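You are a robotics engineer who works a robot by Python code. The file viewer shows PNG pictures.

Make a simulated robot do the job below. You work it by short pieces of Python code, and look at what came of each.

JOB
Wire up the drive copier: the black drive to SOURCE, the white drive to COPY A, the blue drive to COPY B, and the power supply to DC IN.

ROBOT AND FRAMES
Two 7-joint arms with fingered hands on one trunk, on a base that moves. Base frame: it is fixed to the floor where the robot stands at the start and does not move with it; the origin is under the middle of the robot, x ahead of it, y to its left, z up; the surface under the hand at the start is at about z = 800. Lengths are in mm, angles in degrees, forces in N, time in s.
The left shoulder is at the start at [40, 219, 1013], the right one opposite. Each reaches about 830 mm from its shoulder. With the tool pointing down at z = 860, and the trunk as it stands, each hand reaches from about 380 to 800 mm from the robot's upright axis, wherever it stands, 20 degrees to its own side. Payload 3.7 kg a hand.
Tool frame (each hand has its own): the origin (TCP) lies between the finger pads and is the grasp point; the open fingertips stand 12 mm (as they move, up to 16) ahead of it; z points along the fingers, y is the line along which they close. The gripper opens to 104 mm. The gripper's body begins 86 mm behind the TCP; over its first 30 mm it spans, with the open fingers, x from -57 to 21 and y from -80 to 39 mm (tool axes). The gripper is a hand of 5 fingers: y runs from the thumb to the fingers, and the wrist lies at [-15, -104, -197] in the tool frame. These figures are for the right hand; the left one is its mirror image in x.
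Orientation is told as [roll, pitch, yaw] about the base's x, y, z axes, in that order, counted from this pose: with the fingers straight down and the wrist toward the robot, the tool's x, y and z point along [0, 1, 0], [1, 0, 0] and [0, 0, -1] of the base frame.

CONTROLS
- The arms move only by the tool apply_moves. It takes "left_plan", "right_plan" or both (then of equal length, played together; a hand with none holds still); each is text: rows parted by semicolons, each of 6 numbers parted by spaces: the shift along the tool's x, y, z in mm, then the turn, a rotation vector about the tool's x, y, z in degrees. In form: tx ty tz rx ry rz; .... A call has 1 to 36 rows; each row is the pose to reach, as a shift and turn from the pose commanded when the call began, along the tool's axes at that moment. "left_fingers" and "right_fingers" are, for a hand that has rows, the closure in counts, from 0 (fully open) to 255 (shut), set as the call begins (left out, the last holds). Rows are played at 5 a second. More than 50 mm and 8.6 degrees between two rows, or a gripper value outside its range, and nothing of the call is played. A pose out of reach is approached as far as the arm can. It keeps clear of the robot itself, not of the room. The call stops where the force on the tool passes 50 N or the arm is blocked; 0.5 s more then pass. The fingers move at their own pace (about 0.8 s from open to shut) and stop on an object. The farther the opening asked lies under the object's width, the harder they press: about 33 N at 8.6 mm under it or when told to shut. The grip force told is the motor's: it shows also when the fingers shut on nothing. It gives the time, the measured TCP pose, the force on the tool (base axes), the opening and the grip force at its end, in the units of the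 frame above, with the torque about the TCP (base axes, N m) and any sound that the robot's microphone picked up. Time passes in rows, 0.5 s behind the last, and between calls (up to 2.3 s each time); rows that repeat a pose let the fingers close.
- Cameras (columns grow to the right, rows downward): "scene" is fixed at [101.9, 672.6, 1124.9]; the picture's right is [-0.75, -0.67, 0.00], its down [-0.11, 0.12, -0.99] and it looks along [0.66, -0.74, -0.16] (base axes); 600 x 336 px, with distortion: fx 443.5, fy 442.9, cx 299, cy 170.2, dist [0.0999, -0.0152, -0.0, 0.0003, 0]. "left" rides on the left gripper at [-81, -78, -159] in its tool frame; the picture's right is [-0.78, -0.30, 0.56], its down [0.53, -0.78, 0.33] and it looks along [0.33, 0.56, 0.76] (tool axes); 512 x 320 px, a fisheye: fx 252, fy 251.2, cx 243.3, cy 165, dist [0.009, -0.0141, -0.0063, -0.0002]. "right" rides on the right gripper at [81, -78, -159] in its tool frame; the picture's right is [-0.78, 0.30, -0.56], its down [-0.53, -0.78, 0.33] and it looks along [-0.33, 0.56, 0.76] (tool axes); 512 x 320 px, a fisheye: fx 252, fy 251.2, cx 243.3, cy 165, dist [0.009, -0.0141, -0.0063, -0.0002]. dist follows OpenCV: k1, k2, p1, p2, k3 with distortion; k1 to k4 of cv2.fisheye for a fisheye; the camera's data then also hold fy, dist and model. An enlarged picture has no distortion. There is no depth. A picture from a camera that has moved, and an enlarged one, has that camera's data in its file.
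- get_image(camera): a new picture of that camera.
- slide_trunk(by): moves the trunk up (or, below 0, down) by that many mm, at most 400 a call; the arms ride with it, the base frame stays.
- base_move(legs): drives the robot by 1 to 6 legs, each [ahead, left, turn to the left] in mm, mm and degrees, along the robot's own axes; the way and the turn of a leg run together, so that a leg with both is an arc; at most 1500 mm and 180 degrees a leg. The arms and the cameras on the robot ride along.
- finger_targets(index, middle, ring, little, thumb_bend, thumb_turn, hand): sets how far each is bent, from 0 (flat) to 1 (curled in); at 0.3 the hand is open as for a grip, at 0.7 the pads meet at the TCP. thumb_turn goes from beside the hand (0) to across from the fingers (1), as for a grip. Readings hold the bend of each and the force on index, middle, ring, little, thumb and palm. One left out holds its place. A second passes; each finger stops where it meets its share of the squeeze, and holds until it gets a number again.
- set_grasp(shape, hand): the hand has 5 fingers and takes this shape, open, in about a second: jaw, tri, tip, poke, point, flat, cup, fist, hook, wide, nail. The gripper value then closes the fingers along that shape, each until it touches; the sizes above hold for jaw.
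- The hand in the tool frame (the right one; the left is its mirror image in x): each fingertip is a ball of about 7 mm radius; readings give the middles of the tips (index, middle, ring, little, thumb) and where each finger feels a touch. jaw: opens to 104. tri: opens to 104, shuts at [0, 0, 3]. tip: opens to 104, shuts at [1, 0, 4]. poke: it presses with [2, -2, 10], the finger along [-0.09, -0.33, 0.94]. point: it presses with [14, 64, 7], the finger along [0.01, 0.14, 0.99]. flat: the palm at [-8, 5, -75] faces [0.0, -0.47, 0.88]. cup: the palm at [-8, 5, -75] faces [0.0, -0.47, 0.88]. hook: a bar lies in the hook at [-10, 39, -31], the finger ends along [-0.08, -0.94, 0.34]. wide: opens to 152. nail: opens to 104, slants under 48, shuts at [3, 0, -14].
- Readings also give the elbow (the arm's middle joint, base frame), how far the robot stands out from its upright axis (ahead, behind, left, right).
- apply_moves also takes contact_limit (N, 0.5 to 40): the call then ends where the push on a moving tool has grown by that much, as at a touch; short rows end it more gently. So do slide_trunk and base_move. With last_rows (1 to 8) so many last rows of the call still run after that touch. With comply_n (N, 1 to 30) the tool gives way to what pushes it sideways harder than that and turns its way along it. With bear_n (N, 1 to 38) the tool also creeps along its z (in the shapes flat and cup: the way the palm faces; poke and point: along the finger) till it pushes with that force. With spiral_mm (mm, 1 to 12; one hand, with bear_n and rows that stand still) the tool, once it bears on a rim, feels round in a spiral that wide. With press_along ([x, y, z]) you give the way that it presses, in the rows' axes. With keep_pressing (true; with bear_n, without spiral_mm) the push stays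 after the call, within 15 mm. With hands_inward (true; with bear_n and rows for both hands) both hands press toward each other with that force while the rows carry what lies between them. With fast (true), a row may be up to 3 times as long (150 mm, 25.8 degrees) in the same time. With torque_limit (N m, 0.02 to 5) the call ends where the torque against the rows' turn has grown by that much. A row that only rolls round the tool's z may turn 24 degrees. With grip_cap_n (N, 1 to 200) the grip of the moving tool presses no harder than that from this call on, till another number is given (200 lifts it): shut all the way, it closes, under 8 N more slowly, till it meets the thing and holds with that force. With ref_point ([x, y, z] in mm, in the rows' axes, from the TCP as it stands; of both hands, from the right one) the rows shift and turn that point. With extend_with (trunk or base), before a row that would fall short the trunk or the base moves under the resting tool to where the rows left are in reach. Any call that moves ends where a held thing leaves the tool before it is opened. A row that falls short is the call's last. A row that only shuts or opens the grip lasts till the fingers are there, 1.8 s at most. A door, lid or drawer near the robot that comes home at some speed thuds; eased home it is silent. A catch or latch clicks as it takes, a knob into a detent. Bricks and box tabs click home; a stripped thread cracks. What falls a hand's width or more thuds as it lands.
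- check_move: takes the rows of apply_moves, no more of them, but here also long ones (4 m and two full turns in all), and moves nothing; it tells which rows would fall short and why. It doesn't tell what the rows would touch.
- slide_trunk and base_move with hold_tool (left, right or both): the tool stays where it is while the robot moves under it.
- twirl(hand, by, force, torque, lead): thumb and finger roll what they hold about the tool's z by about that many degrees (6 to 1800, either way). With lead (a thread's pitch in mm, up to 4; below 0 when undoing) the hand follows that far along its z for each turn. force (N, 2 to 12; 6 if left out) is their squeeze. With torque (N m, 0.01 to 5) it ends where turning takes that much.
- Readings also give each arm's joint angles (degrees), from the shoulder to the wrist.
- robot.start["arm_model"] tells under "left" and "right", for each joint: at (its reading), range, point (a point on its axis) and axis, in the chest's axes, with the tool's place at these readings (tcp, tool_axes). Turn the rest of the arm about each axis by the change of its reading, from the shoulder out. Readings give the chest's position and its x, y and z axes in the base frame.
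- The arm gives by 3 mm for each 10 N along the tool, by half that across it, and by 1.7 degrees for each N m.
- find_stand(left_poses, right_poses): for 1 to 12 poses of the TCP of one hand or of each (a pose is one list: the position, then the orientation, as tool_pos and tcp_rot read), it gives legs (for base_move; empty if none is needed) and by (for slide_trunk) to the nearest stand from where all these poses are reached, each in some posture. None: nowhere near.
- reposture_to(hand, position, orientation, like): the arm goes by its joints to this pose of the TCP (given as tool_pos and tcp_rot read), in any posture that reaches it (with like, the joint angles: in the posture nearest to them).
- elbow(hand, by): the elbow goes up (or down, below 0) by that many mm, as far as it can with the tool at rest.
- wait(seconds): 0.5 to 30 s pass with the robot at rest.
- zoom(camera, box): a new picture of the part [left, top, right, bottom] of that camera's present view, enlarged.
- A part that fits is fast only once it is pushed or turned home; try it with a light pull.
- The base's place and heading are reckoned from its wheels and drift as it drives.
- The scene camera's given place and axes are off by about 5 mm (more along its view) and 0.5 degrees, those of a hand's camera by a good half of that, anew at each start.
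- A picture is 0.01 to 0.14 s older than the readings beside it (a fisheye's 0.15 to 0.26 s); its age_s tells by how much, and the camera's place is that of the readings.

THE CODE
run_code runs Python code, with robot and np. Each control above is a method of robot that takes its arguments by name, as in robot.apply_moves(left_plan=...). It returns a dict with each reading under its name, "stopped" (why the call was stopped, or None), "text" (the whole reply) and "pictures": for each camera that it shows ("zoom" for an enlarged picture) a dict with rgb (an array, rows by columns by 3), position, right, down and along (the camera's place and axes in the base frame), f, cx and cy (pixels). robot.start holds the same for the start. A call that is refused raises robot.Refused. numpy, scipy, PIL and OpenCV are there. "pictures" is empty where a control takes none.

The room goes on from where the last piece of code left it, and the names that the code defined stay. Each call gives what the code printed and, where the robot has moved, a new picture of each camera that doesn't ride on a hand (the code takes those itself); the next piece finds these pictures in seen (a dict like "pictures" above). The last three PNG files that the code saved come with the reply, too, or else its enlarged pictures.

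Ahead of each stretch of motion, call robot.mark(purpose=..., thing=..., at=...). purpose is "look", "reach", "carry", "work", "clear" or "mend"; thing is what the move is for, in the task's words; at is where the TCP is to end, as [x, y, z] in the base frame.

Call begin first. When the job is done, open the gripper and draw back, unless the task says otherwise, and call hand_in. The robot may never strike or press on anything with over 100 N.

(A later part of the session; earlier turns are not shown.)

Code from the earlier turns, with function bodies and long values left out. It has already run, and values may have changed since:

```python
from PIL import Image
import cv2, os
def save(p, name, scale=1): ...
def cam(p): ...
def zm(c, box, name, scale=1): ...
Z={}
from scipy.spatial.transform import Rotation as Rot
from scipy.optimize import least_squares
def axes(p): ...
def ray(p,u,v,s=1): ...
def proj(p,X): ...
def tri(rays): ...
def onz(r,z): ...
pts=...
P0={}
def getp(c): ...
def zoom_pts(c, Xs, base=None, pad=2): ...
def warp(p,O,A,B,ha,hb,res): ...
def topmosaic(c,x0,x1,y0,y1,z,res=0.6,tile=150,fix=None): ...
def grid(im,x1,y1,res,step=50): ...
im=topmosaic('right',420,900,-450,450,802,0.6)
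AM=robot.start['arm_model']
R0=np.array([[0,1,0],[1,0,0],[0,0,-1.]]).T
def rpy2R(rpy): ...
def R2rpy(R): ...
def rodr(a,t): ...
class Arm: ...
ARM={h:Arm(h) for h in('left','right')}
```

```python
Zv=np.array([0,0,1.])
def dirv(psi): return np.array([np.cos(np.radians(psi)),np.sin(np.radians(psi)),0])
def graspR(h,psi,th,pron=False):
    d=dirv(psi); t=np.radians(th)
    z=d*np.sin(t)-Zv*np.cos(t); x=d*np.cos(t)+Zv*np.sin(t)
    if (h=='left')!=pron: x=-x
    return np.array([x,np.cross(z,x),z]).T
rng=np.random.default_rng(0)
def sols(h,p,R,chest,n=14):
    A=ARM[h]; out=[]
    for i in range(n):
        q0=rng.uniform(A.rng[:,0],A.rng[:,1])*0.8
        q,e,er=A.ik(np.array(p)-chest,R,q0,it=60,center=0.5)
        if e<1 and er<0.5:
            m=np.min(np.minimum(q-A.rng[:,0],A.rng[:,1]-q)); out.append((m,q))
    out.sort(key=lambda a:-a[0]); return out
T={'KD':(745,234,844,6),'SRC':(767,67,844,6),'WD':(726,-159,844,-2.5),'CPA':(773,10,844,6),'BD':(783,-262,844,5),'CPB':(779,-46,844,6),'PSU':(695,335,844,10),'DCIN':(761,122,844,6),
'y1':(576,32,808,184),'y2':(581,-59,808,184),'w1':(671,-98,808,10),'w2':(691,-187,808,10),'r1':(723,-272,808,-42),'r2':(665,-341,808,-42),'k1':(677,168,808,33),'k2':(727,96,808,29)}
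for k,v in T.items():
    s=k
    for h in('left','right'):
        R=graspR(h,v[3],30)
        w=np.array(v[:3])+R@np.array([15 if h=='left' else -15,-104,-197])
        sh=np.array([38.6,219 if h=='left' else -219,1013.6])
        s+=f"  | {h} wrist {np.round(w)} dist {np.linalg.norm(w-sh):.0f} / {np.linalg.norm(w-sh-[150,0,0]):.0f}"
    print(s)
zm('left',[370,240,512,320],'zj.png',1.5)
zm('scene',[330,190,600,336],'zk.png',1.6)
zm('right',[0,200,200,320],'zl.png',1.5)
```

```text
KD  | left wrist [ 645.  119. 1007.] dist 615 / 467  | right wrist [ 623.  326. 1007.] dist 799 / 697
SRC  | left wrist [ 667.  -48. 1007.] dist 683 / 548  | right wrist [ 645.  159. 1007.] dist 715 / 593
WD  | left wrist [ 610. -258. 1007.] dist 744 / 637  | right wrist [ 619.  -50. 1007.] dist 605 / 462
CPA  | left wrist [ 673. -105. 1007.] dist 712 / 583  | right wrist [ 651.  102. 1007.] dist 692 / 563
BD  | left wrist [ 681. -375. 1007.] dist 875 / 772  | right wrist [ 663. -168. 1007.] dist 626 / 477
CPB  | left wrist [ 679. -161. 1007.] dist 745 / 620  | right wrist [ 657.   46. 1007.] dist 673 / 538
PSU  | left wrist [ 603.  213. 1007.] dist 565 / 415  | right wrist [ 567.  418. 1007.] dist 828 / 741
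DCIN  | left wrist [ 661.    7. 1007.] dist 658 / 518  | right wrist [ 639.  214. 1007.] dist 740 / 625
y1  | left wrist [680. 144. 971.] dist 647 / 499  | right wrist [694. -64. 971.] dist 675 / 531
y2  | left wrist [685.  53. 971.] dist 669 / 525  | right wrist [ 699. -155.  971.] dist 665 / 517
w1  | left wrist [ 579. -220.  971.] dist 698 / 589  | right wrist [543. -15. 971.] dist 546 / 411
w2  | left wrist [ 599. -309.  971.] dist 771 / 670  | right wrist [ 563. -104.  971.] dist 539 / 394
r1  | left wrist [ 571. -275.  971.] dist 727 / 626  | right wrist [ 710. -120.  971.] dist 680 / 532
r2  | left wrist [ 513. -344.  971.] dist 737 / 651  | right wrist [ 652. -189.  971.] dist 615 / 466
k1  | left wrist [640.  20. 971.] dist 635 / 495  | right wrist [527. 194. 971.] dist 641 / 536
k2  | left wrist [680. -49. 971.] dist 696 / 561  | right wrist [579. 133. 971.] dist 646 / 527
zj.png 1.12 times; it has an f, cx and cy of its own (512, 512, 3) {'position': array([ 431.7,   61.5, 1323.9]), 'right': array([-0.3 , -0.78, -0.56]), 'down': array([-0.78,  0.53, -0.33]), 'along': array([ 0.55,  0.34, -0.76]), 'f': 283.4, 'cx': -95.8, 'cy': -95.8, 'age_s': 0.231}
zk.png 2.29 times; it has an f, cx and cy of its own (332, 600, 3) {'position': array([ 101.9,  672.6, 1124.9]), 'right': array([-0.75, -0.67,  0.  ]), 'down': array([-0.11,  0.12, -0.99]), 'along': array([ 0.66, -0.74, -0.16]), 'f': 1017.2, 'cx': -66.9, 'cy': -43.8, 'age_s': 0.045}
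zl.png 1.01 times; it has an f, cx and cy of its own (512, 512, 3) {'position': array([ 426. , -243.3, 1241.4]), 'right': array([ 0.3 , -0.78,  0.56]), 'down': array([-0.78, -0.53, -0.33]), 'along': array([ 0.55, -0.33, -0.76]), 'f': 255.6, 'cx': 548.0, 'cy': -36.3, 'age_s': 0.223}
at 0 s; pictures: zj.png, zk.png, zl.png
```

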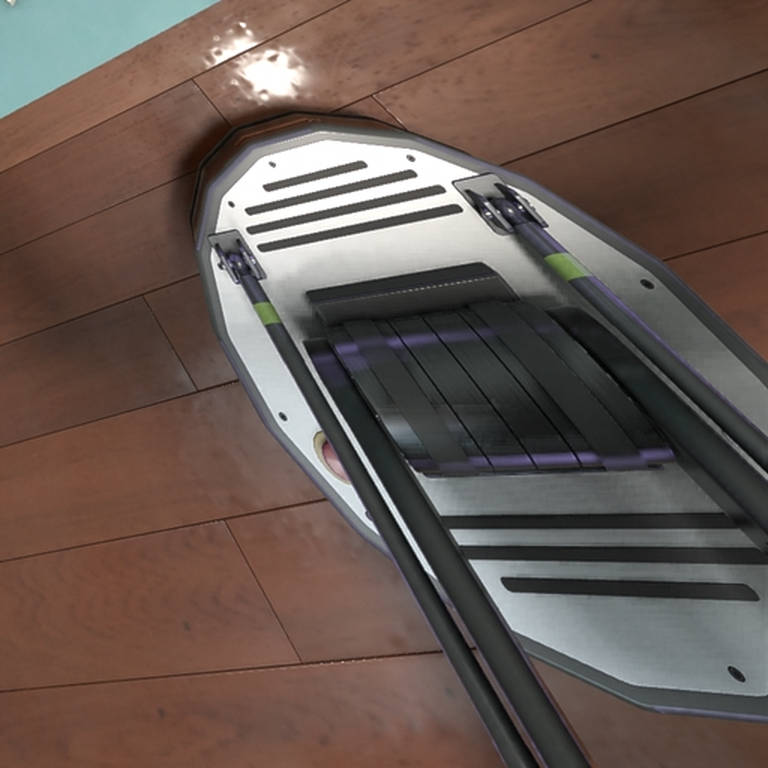

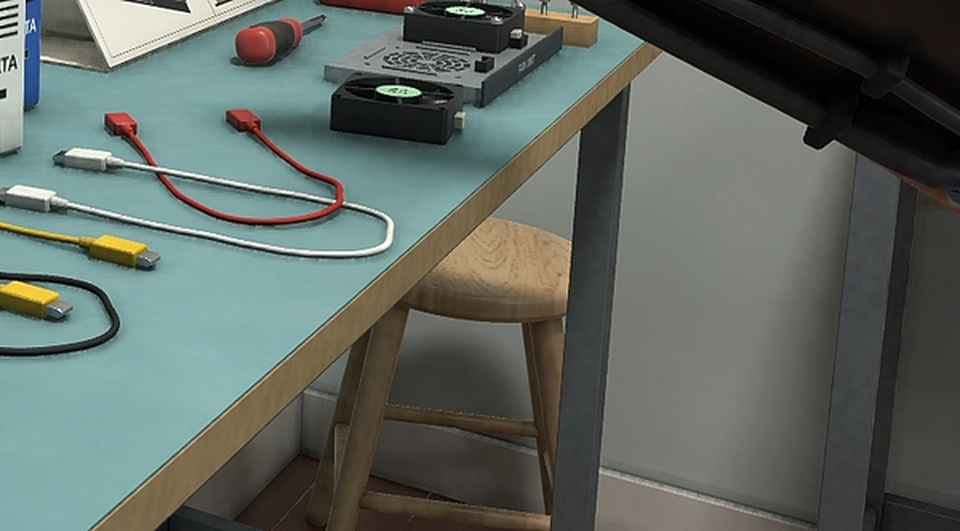

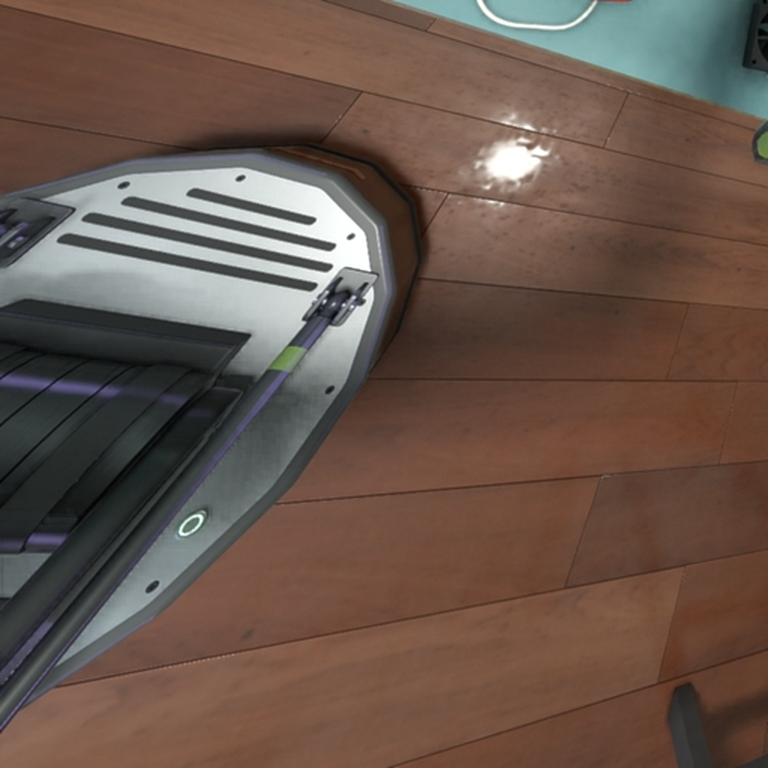

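```python
import time
def show(h,k,th,chest,pron=False,n=16):
    v=T[k]; S=sols(h,v[:3],graspR(h,v[3],th,pron),chest,n)
    if not S: print(h,k,'none'); return
    seenq=[]
    for m,q in S:
        if any(np.abs(q-s).max()<60 for s in seenq): continue
        seenq.append(q); el=ARM[h].fk(q)[2][3]+chest
        print(h,k,f'm={m:.0f}',np.round(q),'elbow',np.round(el))
t0=time.time()
chest=np.array([150,0,1060.])
for k in ['KD','SRC','PSU','DCIN','y1','y2','k1','k2']: show('left',k,30,chest)
for k in ['SRC','WD','CPA','BD','CPB','y1','y2','w1','w2','r1','r2']: show('right',k,30,chest)
print(time.time()-t0)
```

```text
left KD m=13 [  93.   28. -105.   87. -126.  102.  -15.] elbow [ 478.  351. 1071.]
left KD m=10 [  41.  -13.   -5.   87.  -52. -103.   92.] elbow [406. 149. 840.]
left KD m=6 [ 41. -17.  -0.  87. 123. 100. -90.] elbow [402. 129. 843.]
left KD m=2 [ 103.   24. -120.   87.   65.  -93.  170.] elbow [ 480.  334. 1119.]
left SRC m=17 [  97.   -4. -115.   59. -109.   98.  -12.] elbow [ 503.  180. 1089.]
left SRC m=3 [  55.  -19.  -27.   59.  -38. -112.  121.] elbow [442. 109. 904.]
left SRC m=0 [ 53. -23. -19.  59. 133. 109. -63.] elbow [431.  90. 901.]
left PSU m=14 [  97.   45. -109.  101. -127.  101.  -13.] elbow [ 424.  433. 1082.]
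left PSU m=14 [  35.   -9.    7.  101.  -53. -101.   80.] elbow [385. 174. 815.]
left PSU m=9 [  36.  -14.   11.  101.  123.   97. -103.] elbow [386. 148. 822.]
left PSU m=3 [  75.   47.  -80.  101.   38. -112.  155.] elbow [ 414.  437. 1006.]
left PSU m=0 [ -61.  147.   38.  101. -110.   81.   -3.] elbow [ 435.  383. 1178.]
left DCIN m=22 [ 102.    4. -122.   71. -105.   93.   -9.] elbow [ 501.  227. 1118.]
left DCIN m=7 [  87.    9.  -96.   71.   51. -108.  164.] elbow [ 504.  252. 1044.]
left DCIN m=4 [  47.  -19.  -15.   71.  -51. -108.  108.] elbow [422. 111. 874.]
left y1 m=33 [ 85.  27. -99.  76. -44.  67. 139.] elbow [ 478.  348. 1033.]
left y1 m=28 [ 63.  24. -61.  76. 106. -87. -30.] elbow [457. 331. 932.]
left y1 m=0 [ 101.   21. -127.   76.  164.  -59.  -58.] elbow [ 487.  319. 1106.]
left y2 m=34 [ 67.  11. -67.  67. 106. -80. -27.] elbow [482. 264. 947.]
left y2 m=34 [  90.   12. -108.   67.  -34.   61.  138.] elbow [ 503.  267. 1054.]
left y2 m=10 [  50.   -4.  -29.   67. -111.  105.  152.] elbow [444. 187. 873.]
left y2 m=0 [ 108.   -2. -147.   67. -163.  -57.  -70.] elbow [ 495.  199. 1141.]
left k1 m=12 [ 100.    7. -124.   77.  -91.  103.   19.] elbow [ 503.  241. 1106.]
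left k1 m=10 [  99.    7. -122.   77.   87. -104. -162.] elbow [ 503.  244. 1101.]
left k2 m=9 [  93.   -7. -119.   51.  -98.  106.    4.] elbow [ 501.  163. 1066.]
right SRC none
right WD m=22 [ 105.   15. -122.   88. -109.   93.   -4.] elbow [ 492. -282. 1133.]
right WD m=6 [  38.  -17.  -13.   88.  -54. -108.   95.] elbow [ 391. -120.  836.]
right CPA m=13 [  86.  -10.  -95.   52. -134.  102.  -26.] elbow [ 497. -146. 1037.]
right CPA m=8 [  78.  -10.  -80.   52.   29. -107.  147.] elbow [ 492. -144. 1001.]
right BD m=27 [  95.   32. -108.   84. -129.   88.  -27.] elbow [ 466. -373. 1081.]
right BD m=18 [ 43.  -4.  -5.  84. -38. -97.  86.] elbow [ 420. -194.  844.]
right BD m=11 [  43.  -12.    5.   84.  133.   91. -100.] elbow [ 416. -155.  848.]
right CPB m=21 [  96.   -2. -112.   63. -116.   93.  -19.] elbow [ 504. -191. 1087.]
right CPB m=9 [  80.    1.  -84.   63.   34. -106.  149.] elbow [ 502. -203. 1008.]
right CPB m=6 [  53.  -17.  -29.   63.  -34. -106.  113.] elbow [ 439. -114.  895.]
right CPB m=1 [ 51. -22. -21.  63. 136. 103. -72.] elbow [427. -93. 891.]
right y1 m=33 [ 80.  14. -90.  65. -52.  76. 139.] elbow [ 496. -278. 1006.]
right y1 m=27 [ 67.  12. -66.  65. 107. -88. -35.] elbow [ 482. -264.  946.]
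right y1 m=2 [  51.   -5.  -25.   65. -111.  113.  144.] elbow [ 445. -185.  875.]
right y2 m=31 [ 76.  26. -82.  70. -56.  84. 136.] elbow [ 473. -341.  991.]
right y2 m=19 [ 63.  22. -58.  70. 106. -96. -39.] elbow [ 461. -322.  934.]
right w1 m=22 [ 102.   12. -122.  101. -116.   93.    3.] elbow [ 498. -265. 1118.]
right w1 m=7 [  25.  -16.  -25.  101.  -50. -107.   93.] elbow [ 335. -123.  795.]
right w1 m=0 [ 30.  -7. -33. 101. 141. 115. -78.] elbow [ 362. -169.  799.]
right w2 m=13 [  25.  -10.  -13.  105.  -44. -101.   84.] elbow [ 340. -157.  788.]
right w2 m=0 [  24.  -23.   -3.  105.  125.   91. -105.] elbow [324. -94. 802.]
right w2 m=0 [ 119.   11. -147.  105. -110.   68.    6.] elbow [ 472. -268. 1196.]
right r1 m=10 [  95.   17. -119.   64. -101.  105.    7.] elbow [ 497. -292. 1077.]
right r1 m=3 [  50.  -20.   13.   64.  -74. -108.  122.] elbow [ 430. -115.  882.]
right r1 m=1 [ 50. -22.  17.  64. 102. 106. -59.] elbow [ 429. -104.  887.]
right r2 m=12 [ 101.   32. -124.   86. -102.  103.   14.] elbow [ 464. -372. 1102.]
right r2 m=6 [ 101.   32. -125.   86.   79. -102. -166.] elbow [ 464. -371. 1103.]
right r2 m=6 [  39.  -17.   15.   86.  -75. -106.  107.] elbow [ 397. -129.  839.]
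right r2 m=0 [ 42. -23.  23.  86.  98. 100. -75.] elbow [ 398. -102.  852.]
10.688880920410156
at 0 s; pictures: none, as the robot has not moved
```

```python
def track(h,poses,q0,chest,chR=np.eye(3),gain=0.6):
    A=ARM[h]; q=np.array(q0,float); out=[]
    for p,R in poses:
        q,e,er=A.ik(chR.T@(np.array(p)-chest),chR.T@R,q,it=40,center=gain)
        m=np.min(np.minimum(q-A.rng[:,0],A.rng[:,1]-q)); out.append((q.copy(),e,er,m,chR@A.fk(q)[2][3]+chest))
    return out
def turnpath(h,a,b,dpsi,th,n=18,zup=900,mid=None):
    a=np.array(a,float); b=np.array(b,float); ps=[]
    for s in np.linspace(0,1,n):
        m=np.array(mid,float) if mid is not None else (a[:3]+b[:3])/2
        p=(1-s)**2*a[:3]+2*s*(1-s)*m+s*s*b[:3]
        ps.append((p,graspR(h,a[3]+dpsi*s,th)))
    return ps
for th in (20,30,40):
  for ch in ([150,0,1060],[170,0,1150],[200,0,1200]):
    ch=np.array(ch,float)
    for h,a,b,dp,q0,mid in (('left','y1','KD',-178,[85,27,-99,76,-44,67,139],[520,200,900]),('right','y2','SRC',182,[76,26,-82,70,-56,84,136],[520,-80,900]),('left','y1','KD',182,[63,24,-61,76,106,-87,-30],[620,150,900]),('left','y2','SRC',182,[63,24,-61,76,106,-87,-30],[620,50,900]),('left','y2','SRC',-178,[85,27,-99,76,-44,67,139],[520,100,900])):
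        o=track(h,turnpath(h,T[a],T[b],dp,th,mid=mid),q0,ch)
        print(th,ch,h,a,b,dp,'maxerr %.1f %.1f'%(max(x[1] for x in o),max(x[2] for x in o)),'minmargin %.0f'%min(x[3] for x in o),'end',np.round(o[-1][0]),'elbow zmin %.0f'%min(x[4][2] for x in o))
```

```text
20 [ 150.    0. 1060.] left y1 KD -178 maxerr 0.0 0.0 minmargin 4 end [ 102.   23. -117.   79. -108.   95.  -22.] elbow zmin 1052
20 [ 150.    0. 1060.] right y2 SRC 182 maxerr 92.2 8.5 minmargin 0 end [  88.  -23. -104.   15. -118.   97.  -44.] elbow zmin 1034
20 [ 150.    0. 1060.] left y1 KD 182 maxerr 0.0 0.0 minmargin 10 end [  91.   26.  -99.   79.   58. -105.  153.] elbow zmin 949
20 [ 150.    0. 1060.] left y2 SRC 182 maxerr 0.0 0.0 minmargin 8 end [  89.   -5.  -97.   48.   59. -107.  152.] elbow zmin 948
20 [ 150.    0. 1060.] left y2 SRC -178 maxerr 1.7 0.4 minmargin 0 end [  96.   -7. -113.   47. -104.  100.  -26.] elbow zmin 1053
20 [ 170.    0. 1150.] left y1 KD -178 maxerr 0.0 0.0 minmargin 10 end [  91.   23. -117.   80. -116.   92.  -15.] elbow zmin 1077
20 [ 170.    0. 1150.] right y2 SRC 182 maxerr 62.0 5.3 minmargin 0 end [  78.  -23. -105.   22. -124.   93.  -35.] elbow zmin 1062
20 [ 170.    0. 1150.] left y1 KD 182 maxerr 2.2 0.6 minmargin 0 end [  55.   21.  -57.   80.   13. -115.  136.] elbow zmin 985
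20 [ 170.    0. 1150.] left y2 SRC 182 maxerr 0.0 0.0 minmargin 0 end [  57.  -11.  -47.   50.   -7. -113.  134.] elbow zmin 985
20 [ 170.    0. 1150.] left y2 SRC -178 maxerr 0.0 0.0 minmargin 5 end [  86.   -6. -114.   50. -110.   96.  -19.] elbow zmin 1077
20 [ 200.    0. 1200.] left y1 KD -178 maxerr 0.0 0.0 minmargin 14 end [  86.   24. -118.   84. -120.   91.   -9.] elbow zmin 1092
20 [ 200.    0. 1200.] right y2 SRC 182 maxerr 49.8 4.2 minmargin 0 end [  72.  -23. -106.   26. -126.   92.  -29.] elbow zmin 1079
20 [ 200.    0. 1200.] left y1 KD 182 maxerr 0.0 0.0 minmargin 13 end [  27.  -10.   -6.   84.  -48. -100.   99.] elbow zmin 902
20 [ 200.    0. 1200.] left y2 SRC 182 maxerr 0.0 0.0 minmargin 5 end [  42.  -18.  -28.   56.  -36. -108.  125.] elbow zmin 913
20 [ 200.    0. 1200.] left y2 SRC -178 maxerr 0.0 0.0 minmargin 9 end [  81.   -4. -115.   56. -113.   95.  -11.] elbow zmin 1090
30 [ 150.    0. 1060.] left y1 KD -178 maxerr 0.0 0.0 minmargin 1 end [ 102.   25. -118.   87. -116.   94.  -10.] elbow zmin 1043
30 [ 150.    0. 1060.] right y2 SRC 182 maxerr 12.0 2.8 minmargin 0 end [  90.  -23. -108.   34. -119.   95.  -27.] elbow zmin 1029
30 [ 150.    0. 1060.] left y1 KD 182 maxerr 3.5 0.9 minmargin 0 end [  71.   27.  -72.   87.   27. -115.  148.] elbow zmin 938
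30 [ 150.    0. 1060.] left y2 SRC 182 maxerr 9.1 2.3 minmargin 0 end [  71.   -4.  -66.   59.   14. -115.  146.] elbow zmin 935
30 [ 150.    0. 1060.] left y2 SRC -178 maxerr 11.8 3.1 minmargin 0 end [  97.   -4. -116.   59. -108.   98.  -12.] elbow zmin 1041
30 [ 170.    0. 1150.] left y1 KD -178 maxerr 0.0 0.0 minmargin 7 end [  91.   24. -119.   87. -124.   91.   -3.] elbow zmin 1071
30 [ 170.    0. 1150.] right y2 SRC 182 maxerr 12.6 1.1 minmargin 0 end [  79.  -23. -110.   34. -126.   92.  -20.] elbow zmin 1059
30 [ 170.    0. 1150.] left y1 KD 182 maxerr 0.0 0.0 minmargin 14 end [ 30.  -9.  -9.  87. -48. -98. 102.] elbow zmin 862
30 [ 170.    0. 1150.] left y2 SRC 182 maxerr 0.0 0.0 minmargin 5 end [  44.  -18.  -29.   59.  -40. -106.  127.] elbow zmin 873
30 [ 170.    0. 1150.] left y2 SRC -178 maxerr 0.1 0.0 minmargin 0 end [  87.   -4. -117.   59. -115.   95.   -5.] elbow zmin 1067
30 [ 200.    0. 1200.] left y1 KD -178 maxerr 0.0 0.0 minmargin 11 end [  85.   25. -121.   90. -129.   91.    3.] elbow zmin 1087
30 [ 200.    0. 1200.] right y2 SRC 182 maxerr 0.0 0.0 minmargin 0 end [  74.  -23. -113.   40. -127.   91.  -13.] elbow zmin 1076
30 [ 200.    0. 1200.] left y1 KD 182 maxerr 0.0 0.0 minmargin 16 end [ 21.  -7. -11.  90. -47. -94. 107.] elbow zmin 891
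30 [ 200.    0. 1200.] left y2 SRC 182 maxerr 0.0 0.0 minmargin 5 end [  35.  -18.  -29.   63.  -43. -103.  130.] elbow zmin 900
30 [ 200.    0. 1200.] left y2 SRC -178 maxerr 0.0 0.0 minmargin 5 end [  82.   -4. -118.   63. -119.   94.    1.] elbow zmin 1083
40 [ 150.    0. 1060.] left y1 KD -178 maxerr 4.5 1.2 minmargin 0 end [ 102.   25. -121.   93. -124.   94.    2.] elbow zmin 1027
40 [ 150.    0. 1060.] right y2 SRC 182 maxerr 41.8 11.0 minmargin 0 end [  91.  -20. -113.   47. -122.   94.  -12.] elbow zmin 1020
40 [ 150.    0. 1060.] left y1 KD 182 maxerr 0.0 0.0 minmargin 13 end [ 35. -10.  -9.  93. -51. -98. 100.] elbow zmin 790
40 [ 150.    0. 1060.] left y2 SRC 182 maxerr 0.0 0.0 minmargin 4 end [  48.  -19.  -28.   67.  -46. -107.  124.] elbow zmin 809
40 [ 150.    0. 1060.] left y2 SRC -178 maxerr 69.2 19.2 minmargin 0 end [  98.   -3. -119.   66. -114.   97.    0.] elbow zmin 1021
40 [ 170.    0. 1150.] left y1 KD -178 maxerr 0.0 0.0 minmargin 2 end [  91.   24. -123.   92. -132.   92.    9.] elbow zmin 1057
40 [ 170.    0. 1150.] right y2 SRC 182 maxerr 27.0 3.9 minmargin 0 end [  80.  -21. -115.   45. -129.   91.   -6.] elbow zmin 1051
40 [ 170.    0. 1150.] left y1 KD 182 maxerr 0.0 0.0 minmargin 16 end [ 24.  -7. -12.  92. -49. -91. 111.] elbow zmin 847
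40 [ 170.    0. 1150.] left y2 SRC 182 maxerr 0.0 0.0 minmargin 6 end [  38.  -17.  -31.   65.  -47. -101.  133.] elbow zmin 858
40 [ 170.    0. 1150.] left y2 SRC -178 maxerr 24.6 6.4 minmargin 0 end [  86.   -4. -120.   65. -122.   95.    7.] elbow zmin 1049
40 [ 200.    0. 1200.] left y1 KD -178 maxerr 0.0 0.0 minmargin 7 end [  85.   24. -125.   93. -136.   92.   16.] elbow zmin 1075
40 [ 200.    0. 1200.] right y2 SRC 182 maxerr 12.8 1.3 minmargin 0 end [  74.  -21. -117.   47. -133.   92.   -1.] elbow zmin 1070
40 [ 200.    0. 1200.] left y1 KD 182 maxerr 0.0 0.0 minmargin 18 end [ 16.  -5. -14.  93. -49. -87. 116.] elbow zmin 887
40 [ 200.    0. 1200.] left y2 SRC 182 maxerr 0.0 0.0 minmargin 6 end [ 30. -17. -32.  67. -50. -98. 136.] elbow zmin 892
40 [ 200.    0. 1200.] left y2 SRC -178 maxerr 2.3 0.6 minmargin 0 end [  81.   -4. -122.   67. -125.   95.   13.] elbow zmin 1068
at 0 s; pictures: none, as the robot has not moved
```

```python
PORT={'KD':[np.array([764,236,844.]),6],'SRC':[np.array([785,69,844.]),6.2],'CPA':[np.array([791,12,844.]),6.2],'CPB':[np.array([797,-45,844.]),6.2],'DCIN':[np.array([779,125,844.]),6.2],
'WD':[np.array([745,-160,844.]),-2.5],'BD':[np.array([800,-260,844.]),5],'PSU':[np.array([712,338,844.]),10]}
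def rightv(psi): return dirv(psi-90)
def facepic(c,k,base=None,h=20):
    O,psi=PORT[k]; A=rightv(psi)
    return zoom_pts(c,[O+a*A*h+b*Zv*h for a in(-1,1) for b in(-1,1)],base)
def sheet(ims,name,cols=4,labels=None):
    H=max(i.shape[0] for i in ims); W=max(i.shape[1] for i in ims); rows=(len(ims)+cols-1)//cols
    out=np.zeros((rows*(H+4),cols*(W+4),3),np.uint8)
    for n,i in enumerate(ims):
        i=np.ascontiguousarray(i)
        if labels: cv2.putText(i,labels[n],(3,14),0,0.5,(255,0,255),1)
        r,c=divmod(n,cols); out[r*(H+4):r*(H+4)+i.shape[0],c*(W+4):c*(W+4)+i.shape[1]]=i
    Image.fromarray(out).save(name)
FP0={}; ims=[]; lab=[]
for c in('scene','left','right'):
    b=getp(c)
    for k in PORT:
        try:
            p=facepic(c,k,b); FP0[c,k]=p
            im,_=warp(p,PORT[k][0],rightv(PORT[k][1]),-Zv,18,18,0.15); ims.append(im); lab.append(c+' '+k)
        except Exception as e: print(c,k,e)
sheet(ims,'faces.png',6,lab)
```

```text
at 0 s; pictures: faces.png
```

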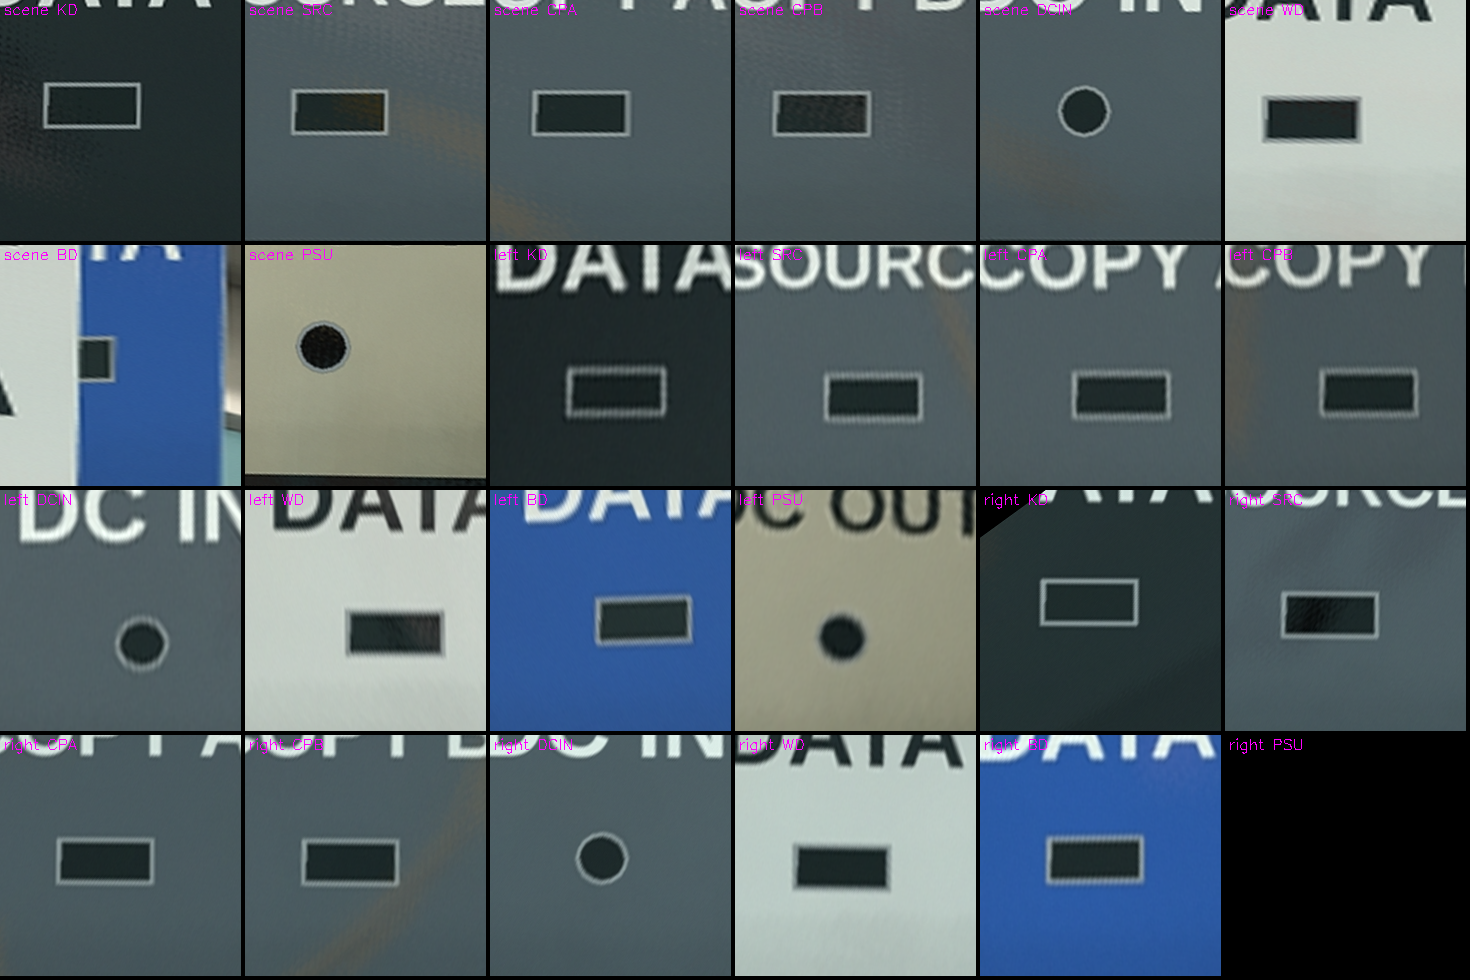

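```python
from scipy.ndimage import gaussian_filter
def port_templ(round_,res):
    ss=4; n=int(10/res); m=int(6.5/res)
    a=(np.arange(-n*ss-ss//2,n*ss+ss//2)+0.5)*res/ss; b=(np.arange(-m*ss-ss//2,m*ss+ss//2)+0.5)*res/ss
    A,B=np.meshgrid(a,b)
    if round_: ins=np.hypot(A,B)<3.4; out=np.hypot(A,B)<3.9
    else: ins=(abs(A)<6.85)&(abs(B)<3.0); out=(abs(A)<7.35)&(abs(B)<3.5)
    f=lambda M: gaussian_filter(M.astype(np.float32).reshape(2*m+1,ss,2*n+1,ss).mean((1,3)),0.2/res)
    return f(ins),f(out&~ins)
def find_port(p,k,O=None,h=18,res=0.1):
    O=PORT[k][0] if O is None else O; psi=PORT[k][1]; A=rightv(psi)
    im,ok=warp(p,O,A,-Zv,h,h,res); g=im.astype(np.float32).mean(2)
    t1,t2=port_templ(k in('DCIN','PSU'),res)
    t1=t1-t1.mean(); t1/=np.linalg.norm(t1); t2=t2-t2.mean(); t2-=t1*(t1*t2).sum(); t2/=np.linalg.norm(t2)
    s=cv2.matchTemplate(g,t1,cv2.TM_CCOEFF_NORMED)**2+cv2.matchTemplate(g,t2,cv2.TM_CCOEFF_NORMED)**2
    r,c=np.unravel_index(s.argmax(),s.shape)
    def sub(a,b,c_): return 0.5*(a-c_)/(a-2*b+c_)
    dr=sub(*s[r-1:r+2,c]) if 0<r<s.shape[0]-1 else 0; dc=sub(*s[r,c-1:c+2]) if 0<c<s.shape[1]-1 else 0
    u=(c+dc+t1.shape[1]//2)*res-h; v=(r+dr+t1.shape[0]//2)*res-h
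    X=O+u*A-v*Zv
    return proj(p,X),float(s.max()),(u,v)
OBS=[]  # (camera, stand id, picture pose dict, landmark, unit direction in camera axes)
def addobs(c,p,name,uv,s=1,w=1.0,stand=0):
    o,d=ray(p,uv[0],uv[1],s); OBS.append(dict(c=c,pos=o,M=axes(p),name=name,d=axes(p)@d,w=w,stand=stand))
for (c,k),p in FP0.items():
    if (c,k) in (('scene','BD'),('right','PSU')): continue
    uv,sc,off=find_port(p,k); print(c,k,round(sc,2),np.round(off,2))
    if sc>0.6: addobs(c,p,k,uv)
# top views of plugs, keycap and fan hubs
ims=[];lab=[];TP0={}
for k in ['y1','y2','w1','w2','r1','r2','k1','k2']:
    for c in('scene','left','right'):
        O=np.r_[P0[k][:2],809]; psi=T[k][3]
        p=zoom_pts(c,[O+[a*32,b*32,0] for a in(-1,1) for b in(-1,1)]); TP0[c,k]=p
        ims.append(warp(p,O,rightv(psi),-dirv(psi),18,32,0.15)[0]); lab.append(c+' '+k)
sheet(ims[:12],'plugs1.png',6,lab[:12]); sheet(ims[12:],'plugs2.png',6,lab[12:])
```

```text
scene KD 0.84 [-4.25 -2.22]
scene SRC 0.88 [-3.84 -1.23]
scene CPA 0.89 [-4.38 -1.06]
scene CPB 0.89 [-5.03 -1.  ]
scene DCIN 0.92 [-2.43 -1.37]
scene WD 0.99 [-5.01 -0.13]
scene PSU 0.97 [-6.32 -2.75]
left KD 0.82 [0.9  3.95]
left SRC 0.91 [2.72 4.8 ]
left CPA 0.91 [3.14 4.46]
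left CPB 0.91 [3.52 4.12]
left DCIN 0.91 [3.23 5.  ]
left WD 0.99 [4.46 3.43]
left BD 0.84 [5.   1.46]
left PSU 0.98 [-1.99  4.15]
right KD 0.92 [-1.67 -1.22]
right SRC 0.91 [-2.3   0.71]
right CPA 0.92 [-2.27  0.88]
right CPB 0.91 [-2.24  1.05]
right DCIN 0.94 [-1.26  0.44]
right WD 0.99 [-2.03  1.84]
right BD 0.89 [-0.79  0.66]
at 0 s; pictures: plugs1.png, plugs2.png
```

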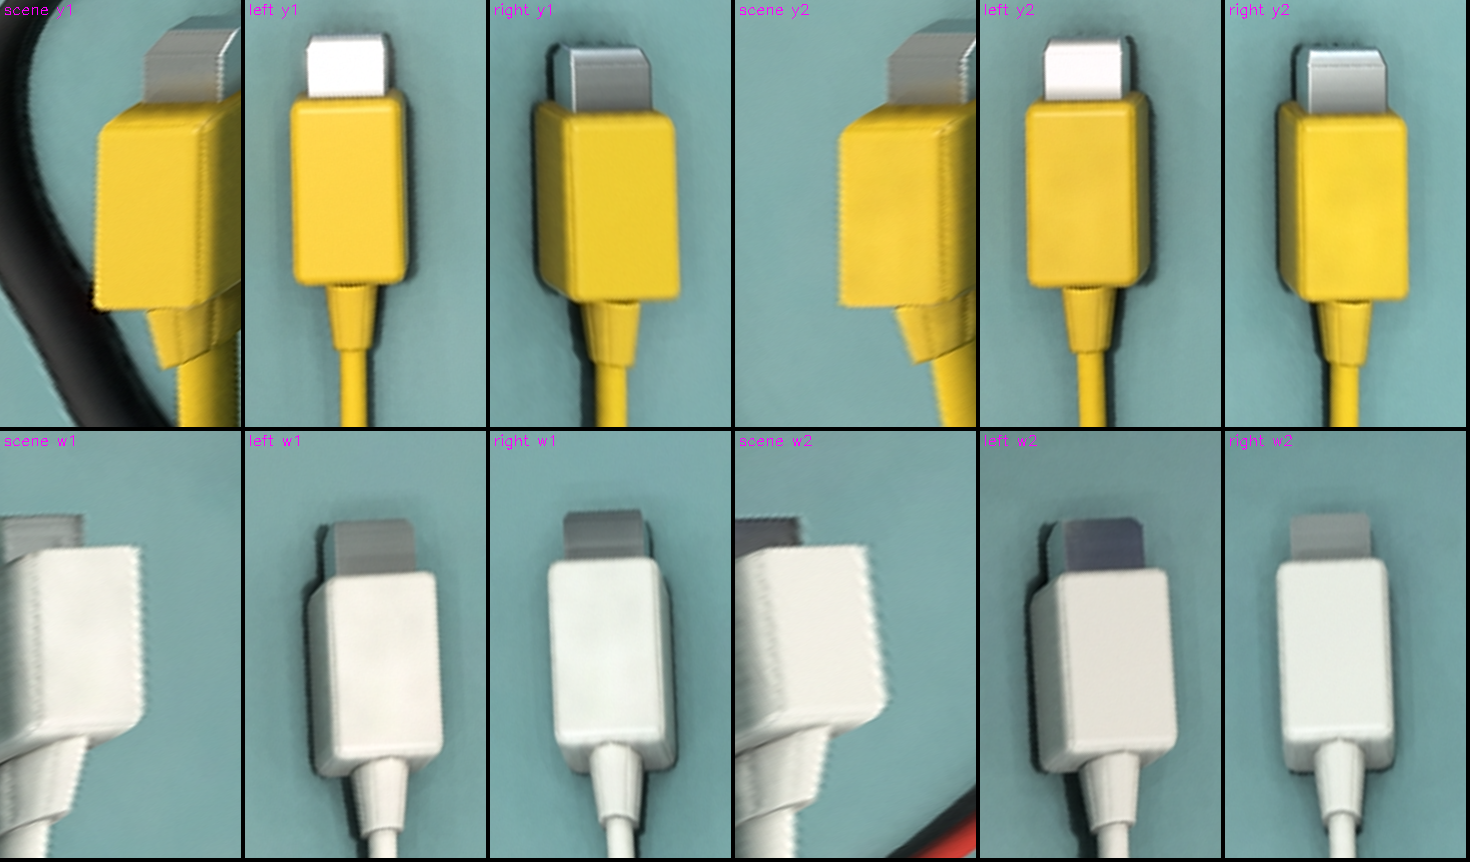

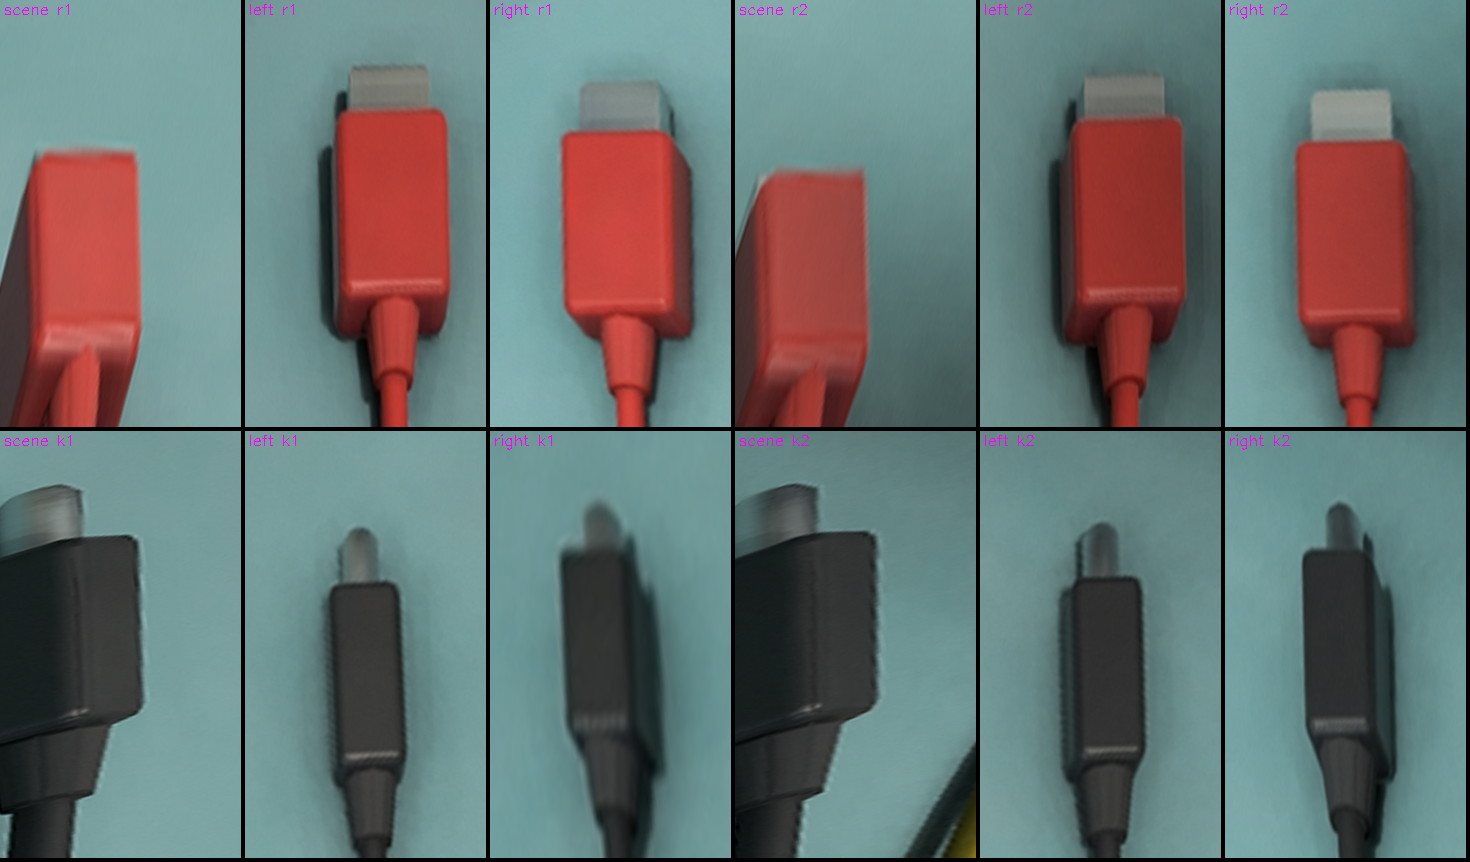

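```python
from scipy.spatial import ConvexHull
from scipy.ndimage import map_coordinates
CORR={c:np.zeros(6) for c in('scene','left','right')}   # shift (mm) and turn (deg) in camera axes
def fixp(c,p,corr=None):
    d=CORR[c] if corr is None else corr; M=axes(p); q=dict(p)
    q['position']=np.array(p['position'])+M.T@d[:3]
    M2=Rot.from_rotvec(np.radians(d[3:])).as_matrix().T@M
    q['right'],q['down'],q['along']=M2; return q
def fib(n):
    i=np.arange(n)+0.5; ph=np.arccos(1-2*i/n); th=np.pi*(1+5**.5)*i
    return np.c_[np.cos(th)*np.sin(ph),np.sin(th)*np.sin(ph),np.cos(ph)]
SPH=np.vstack([fib(60),np.eye(3),-np.eye(3)])
DIM={'data':np.array([28,16,10,9,12,4.5,1.5]),'dc':np.array([26,10,10,9,5.5,5.5,1.5])}
def parts(kind,D=None):
    # plug frame: origin body centre, x to the tip, y left, z up
    L,W,H,tl,tw,th,ch=DIM[kind] if D is None else D; r=1.2
    body=np.vstack([np.array([a*(L/2-r),b*(W/2-r),c*(H/2-r)])+r*SPH for a in(-1,1) for b in(-1,1) for c in(-1,1)])
    an=np.linspace(0,2*np.pi,24,endpoint=False)
    if kind=='data':
        tip=np.array([[x,b*(tw/2-s),c*(th/2-s)] for x,s in((L/2,0),(L/2+tl-2,0),(L/2+tl,ch*0.6)) for b in(-1,1) for c in(-1,1)])
    else:
        tip=np.array([[x,np.cos(a)*(tw/2-s),np.sin(a)*(tw/2-s)] for x,s in((L/2,0),(L/2+tl-2,0),(L/2+tl,ch*0.7)) for a in an])
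    boot=np.array([[x,np.cos(a)*rr,np.sin(a)*rr] for x,rr in((-L/2,3.8 if kind=='data' else 4.0),(-L/2-10,2.7 if kind=='data' else 2.9)) for a in an])
    return [body,tip,boot]
def contour(p,kind,X,R,D=None,step=4,use=(0,1)):
    Ps=parts(kind,D); H=[]
    for V in Ps:
        uv=proj(p,X+V@R.T); h=ConvexHull(uv); H.append((uv,h))
    camloc=R.T@(np.array(p['position'])-X); L=(DIM[kind] if D is None else D)[0]
    front=[None,camloc[0]>L/2,camloc[0]<-L/2]
    out=[]
    inside=lambda j,q,m: (H[j][1].equations[:,:2]@q+H[j][1].equations[:,2]).max()<m
    for i in use:
        uv,h=H[i]; vs=h.vertices
        for a,b in zip(vs,np.roll(vs,-1)):
            e=uv[b]-uv[a]; l=np.linalg.norm(e)
            if l<step*1.2: continue
            n=np.array([e[1],-e[0]])/l
            for t in (np.arange(int(l/step))+0.5)/int(l/step):
                q=uv[a]+e*t
                if i==0 and any(front[j] and inside(j,q,2) for j in(1,2)): continue
                if i==0 and inside(2,q,2): continue
                if i>0 and inside(0,q,2): continue
                out.append((i,a,b,t,q[0],q[1],n[0],n[1]))
    return np.array(out)
def edgefind(p,C,w,sig=0.8):
    key='_b'
    if key not in p: p[key]=gaussian_filter(np.asarray(p['rgb']).astype(np.float32),(sig,sig,0))
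    im=p[key]; s=np.arange(-w-1,w+1.01,0.5); q=C[:,4:6]; n=C[:,6:8]; t=np.c_[-n[:,1],n[:,0]]
    prof=0
    for o in(-1.5,0,1.5):
        G=q[:,None,:]+s[None,:,None]*n[:,None,:]+o*t[:,None,:]
        prof=prof+np.stack([map_coordinates(im[...,c],[G[...,1],G[...,0]],order=1,mode='nearest') for c in range(3)],-1)/3
    g=np.linalg.norm(prof[:,2:]-prof[:,:-2],axis=2); s2=s[1:-1]
    gw=g*np.exp(-0.5*(s2/(w*0.9))**2)
    j=np.clip(gw.argmax(1),1,len(s2)-2); r=np.arange(len(j))
    a,b,c=g[r,j-1],g[r,j],g[r,j+1]; den=a-2*b+c; d=np.where(den<-1e-6,0.5*(a-c)/np.minimum(den,-1e-6),0).clip(-1,1)
    Hh,Ww=im.shape[:2]; ok=(q[:,0]>3)&(q[:,0]<Ww-4)&(q[:,1]>3)&(q[:,1]<Hh-4)
    return s2[j]+d*0.5, b*ok
def fitplug(pics,kind,X,R,sig=(5,5,5,10,10,10),ws=(2.0,1.2,0.8,0.5,0.4),fitdim=False,masks=None,X0=None,R0_=None,gmin=5):
    # sig: prior widths along/about the plug's own axes (mm, deg)
    X0=X.copy() if X0 is None else X0; Rr=R.copy() if R0_ is None else R0_; D0=DIM[kind].astype(float)
    x=np.zeros(13); x[:3]=Rr.T@(X-X0); x[3:6]=np.degrees(Rot.from_matrix(Rr.T@R).as_rotvec())
    def un(x): return X0+Rr@x[:3], Rr@Rot.from_rotvec(np.radians(x[3:6])).as_matrix(), D0+x[6:]
    for w in ws:
        X,R,D=un(x); data=[]
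        for n_,p in enumerate(pics):
            sc=p['f']/max(1,(X-p['position'])@axes(p)[2])
            C=contour(p,kind,X,R,D,step=max(3,sc*0.8))
            if len(C)==0: continue
            if masks and masks[n_] is not None: C=C[masks[n_](C[:,4:6])]
            off,g=edgefind(p,C,max(2,w*sc)); k=g>gmin
            data.append((p,C[k],C[k,4:6]+off[k,None]*C[k,6:8],sc))
        def res(x):
            X,R,D=un(x); Ps=parts(kind,D); r=[]
            for p,C,tg,sc in data:
                V=np.zeros((len(C),3))
                for i in(0,1):
                    m=C[:,0]==i; V[m]=Ps[i][C[m,1].astype(int)]*(1-C[m,3:4])+Ps[i][C[m,2].astype(int)]*C[m,3:4]
                r.append(((proj(p,X+V@R.T)-tg)*C[:,6:8]).sum(1)/sc)
            r=np.concatenate(r); s=max(0.15,w/4)
            rr=np.sign(r)*np.sqrt(np.log1p((r/s)**2))
            return np.r_[rr,x[:6]/np.array(sig,float),x[6:]/(1.0 if fitdim else 1e-3)],r
        x=least_squares(lambda x:res(x)[0],x,max_nfev=15).x
    r=res(x)[1]; X,R,D=un(x)
    return X,R,D,(len(r),float(np.median(abs(r))))
def overlay(p,kind,X,R,D=None,size=480,half=30):
    c=proj(p,X); sc=p['f']/((X-p['position'])@axes(p)[2]); k=size/(2*half*sc)
    M=np.array([[k,0,size/2-k*c[0]],[0,k,size/2-k*c[1]]]); im=cv2.warpAffine(np.asarray(p['rgb']).astype(np.uint8),M,(size,size),flags=cv2.INTER_CUBIC)
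    for q in contour(p,kind,X,R,D,step=max(1.5,sc*0.7),use=(0,1,2))[:,4:6]:
        u=M@np.r_[q,1]; cv2.circle(im,(int(round(u[0])),int(round(u[1]))),1,(255,0,255),-1)
    return im
def plugR(psi): return Rot.from_euler('z',psi,degrees=True).as_matrix()
KIND=lambda k:'dc' if k[0]=='k' else 'data'
for k,v in pts.items():
    if k in TP0 or k[0] in 'ywrk' and k[1] in '12':
        for c,(o,d) in zip(('scene','left','right'),v):
            M=axes(TP0[c,k]); OBS.append(dict(c=c,pos=o,M=M,name=k+'top',d=M@d,w=0.3,stand=0))
def ba(verbose=True):
    names=sorted({o['name'] for o in OBS}); names=[n for n in names if sum(o['name']==n for o in OBS)>1]
    ob=[o for o in OBS if o['name'] in names]; cams=['scene','left','right']; ns=max(o['stand'] for o in ob)
    L0=np.array([tri([(o['pos'],o['M'].T@o['d']) for o in ob if o['name']==n])[0] for n in names])
    pos=np.array([o['pos'] for o in ob]); M=np.array([o['M'] for o in ob]); d=np.array([o['d'] for o in ob]); w=np.array([o['w'] for o in ob])
    ci=np.array([cams.index(o['c']) for o in ob]); li=np.array([names.index(o['name']) for o in ob]); st=np.array([o['stand'] for o in ob])
    # world = frame of the readings at the last stand; earlier stands get a rigid offset
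    def res(x):
        C=x[:18].reshape(3,6); S=np.vstack([x[18:18+6*ns].reshape(ns,6),np.zeros((1,6))]); L=x[18+6*ns:].reshape(-1,3)
        o=pos+np.einsum('nij,ni->nj',M,C[ci,:3]); dd=np.einsum('nij,ni->nj',M,Rot.from_rotvec(np.radians(C[ci,3:])).apply(d))
        s=S[np.where(ci==0,ns,st)]; Rs=Rot.from_rotvec(np.radians(s[:,3:])); o=Rs.apply(o)+s[:,:3]; dd=Rs.apply(dd)
        r=np.cross(L[li]-o,dd)
        pr=np.r_[C[0]/[8,8,10,.7,.7,.7],C[1]/[3,3,4,.3,.3,.3],C[2]/[3,3,4,.3,.3,.3],(S[:ns]/[6,6,.3,.03,.03,.6]).ravel()]
        return np.r_[(r*w[:,None]/0.25).ravel(),pr],r
    x=np.r_[np.zeros(18+6*ns),L0.ravel()]
    sol=least_squares(lambda x:res(x)[0],x,loss='soft_l1',f_scale=3); x=sol.x; r=np.linalg.norm(res(x)[1],axis=1)
    sd=np.sqrt(np.diag(np.linalg.inv(sol.jac.T@sol.jac)))
    for i,c in enumerate(cams):
        CORR[c]=x[6*i:6*i+6]
        if verbose: print(c,CORR[c],'+-',sd[6*i:6*i+6])
    LM={n:x[18+6*ns+3*i:21+6*ns+3*i] for i,n in enumerate(names)}
    if verbose:
        if ns: print('stands',x[18:18+6*ns])
        for i,n in enumerate(names): print(n,LM[n],'+-',sd[18+6*ns+3*i:21+6*ns+3*i],'res',r[li==i])
    return LM
LM=ba()
```

```text
scene [ 1.72 -2.04  3.13 -0.09  0.14 -0.28] +- [4.68 4.85 7.3  0.25 0.24 0.3 ]
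left [-0.69  0.32  2.09  0.03 -0.15  0.13] +- [2.5  2.42 2.75 0.23 0.23 0.19]
right [ 0.55  0.74 -0.72  0.03  0.08 -0.14] +- [2.63 2.54 2.94 0.24 0.22 0.2 ]
BD [ 798.95 -260.07  844.29] +- [5.04 3.46 5.53] res [0.09 0.09]
CPA [787.81  12.07 845.21] +- [4.67 2.94 5.18] res [0.04 0.04 0.  ]
CPB [793.97 -44.59 845.08] +- [4.74 2.87 5.22] res [0.01 0.03 0.02]
DCIN [775.7  123.36 845.54] +- [4.57 3.33 5.16] res [0.03 0.06 0.03]
KD [761.48 235.39 845.88] +- [4.51 3.96 5.18] res [0.02 0.09 0.08]
PSU [709.9  338.88 846.02] +- [4.2  4.65 5.15] res [0.02 0.02]
SRC [781.64  68.7  845.4 ] +- [4.61 3.1  5.16] res [0.01 0.04 0.02]
WD [ 742.54 -159.32  844.7 ] +- [4.4  2.93 5.25] res [0.06 0.14 0.09]
k1top [674.54 167.07 810.69] +- [3.93 3.54 5.36] res [0.16 0.33 0.26]
k2top [725.1   95.32 810.59] +- [4.27 3.24 5.42] res [0.41 0.64 0.27]
r1top [ 720.77 -271.77  809.63] +- [4.5  3.55 5.78] res [0.25 1.33 1.15]
r2top [ 662.81 -340.42  809.18] +- [4.17 3.97 5.89] res [0.3  1.02 0.76]
w1top [669.62 -97.71 810.24] +- [3.91 2.85 5.44] res [0.15 0.33 0.25]
w2top [ 688.87 -186.4   809.52] +- [4.13 3.08 5.59] res [0.53 0.4  0.36]
y1top [574.85  31.25 810.74] +- [3.31 2.91 5.26] res [0.39 0.7  1.05]
y2top [579.9  -58.73 809.48] +- [3.34 2.78 5.33] res [0.03 0.27 0.26]
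at 0 s; pictures: none, as the robot has not moved
```

```python
PL={}; ims=[];lab=[]
for k in ['y1','y2','w1','w2','r1','r2','k1','k2']:
    pics=[fixp(c,TP0[c,k]) for c in('scene','left','right')]
    X,R,D,st=fitplug(pics,KIND(k),LM[k+'top']-[0,0,5],plugR(T[k][3]),sig=(5,5,5,3,3,10),fitdim=True)
    PL[k]=(X,R); print(k,X,Rot.from_matrix(R).as_euler('xyz',degrees=True),D,st)
    if k in('y1','w1','r2','k1'):
        for c,p in zip(('scene','left','right'),pics): ims.append(overlay(p,KIND(k),X,R,D,size=360)); lab.append(c+k)
sheet(ims,'fit.png',3,lab)
```

```text
y1 [574.49  31.62 804.93] [   0.41   -0.3  -174.41] [27.35 16.59 10.95  8.35 11.26  4.83  0.69] (295, 0.08327503135404646)
y2 [580.02 -58.71 804.61] [   3.18    0.4  -175.32] [27.27 16.63  9.81  7.57 11.12  5.74  0.02] (300, 0.10036811532598963)
w1 [669.77 -97.62 804.79] [ 7.77  0.07 12.34] [26.32 15.83 11.99  9.68 11.19  5.29  1.59] (346, 0.05589569117052251)
w2 [ 689.49 -186.31  804.68] [-4.15  1.26 12.26] [27.12 16.33  9.82  9.07 12.04  3.18  0.51] (338, 0.0817945487632275)
r1 [ 722.1  -273.4   803.43] [  0.08  -0.54 -40.76] [26.79 16.56 11.09  9.21 12.01  4.23  0.44] (285, 0.0779664396262935)
r2 [ 662.78 -341.23  803.77] [  2.81   0.24 -40.65] [27.01 15.99 10.68 10.7  11.58  3.72  1.96] (271, 0.11703211173140539)
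k1 [674.9  167.93 805.08] [-0.88 -0.23 35.73] [26.72 10.01 10.45  9.62  6.3   5.5   2.09] (191, 0.039576686981111865)
k2 [725.92  95.97 805.02] [ 1.92  0.02 30.44] [27.13 10.7  10.35  9.73  6.38  5.5   1.73] (232, 0.05928008812215327)
at 0 s; pictures: fit.png
```

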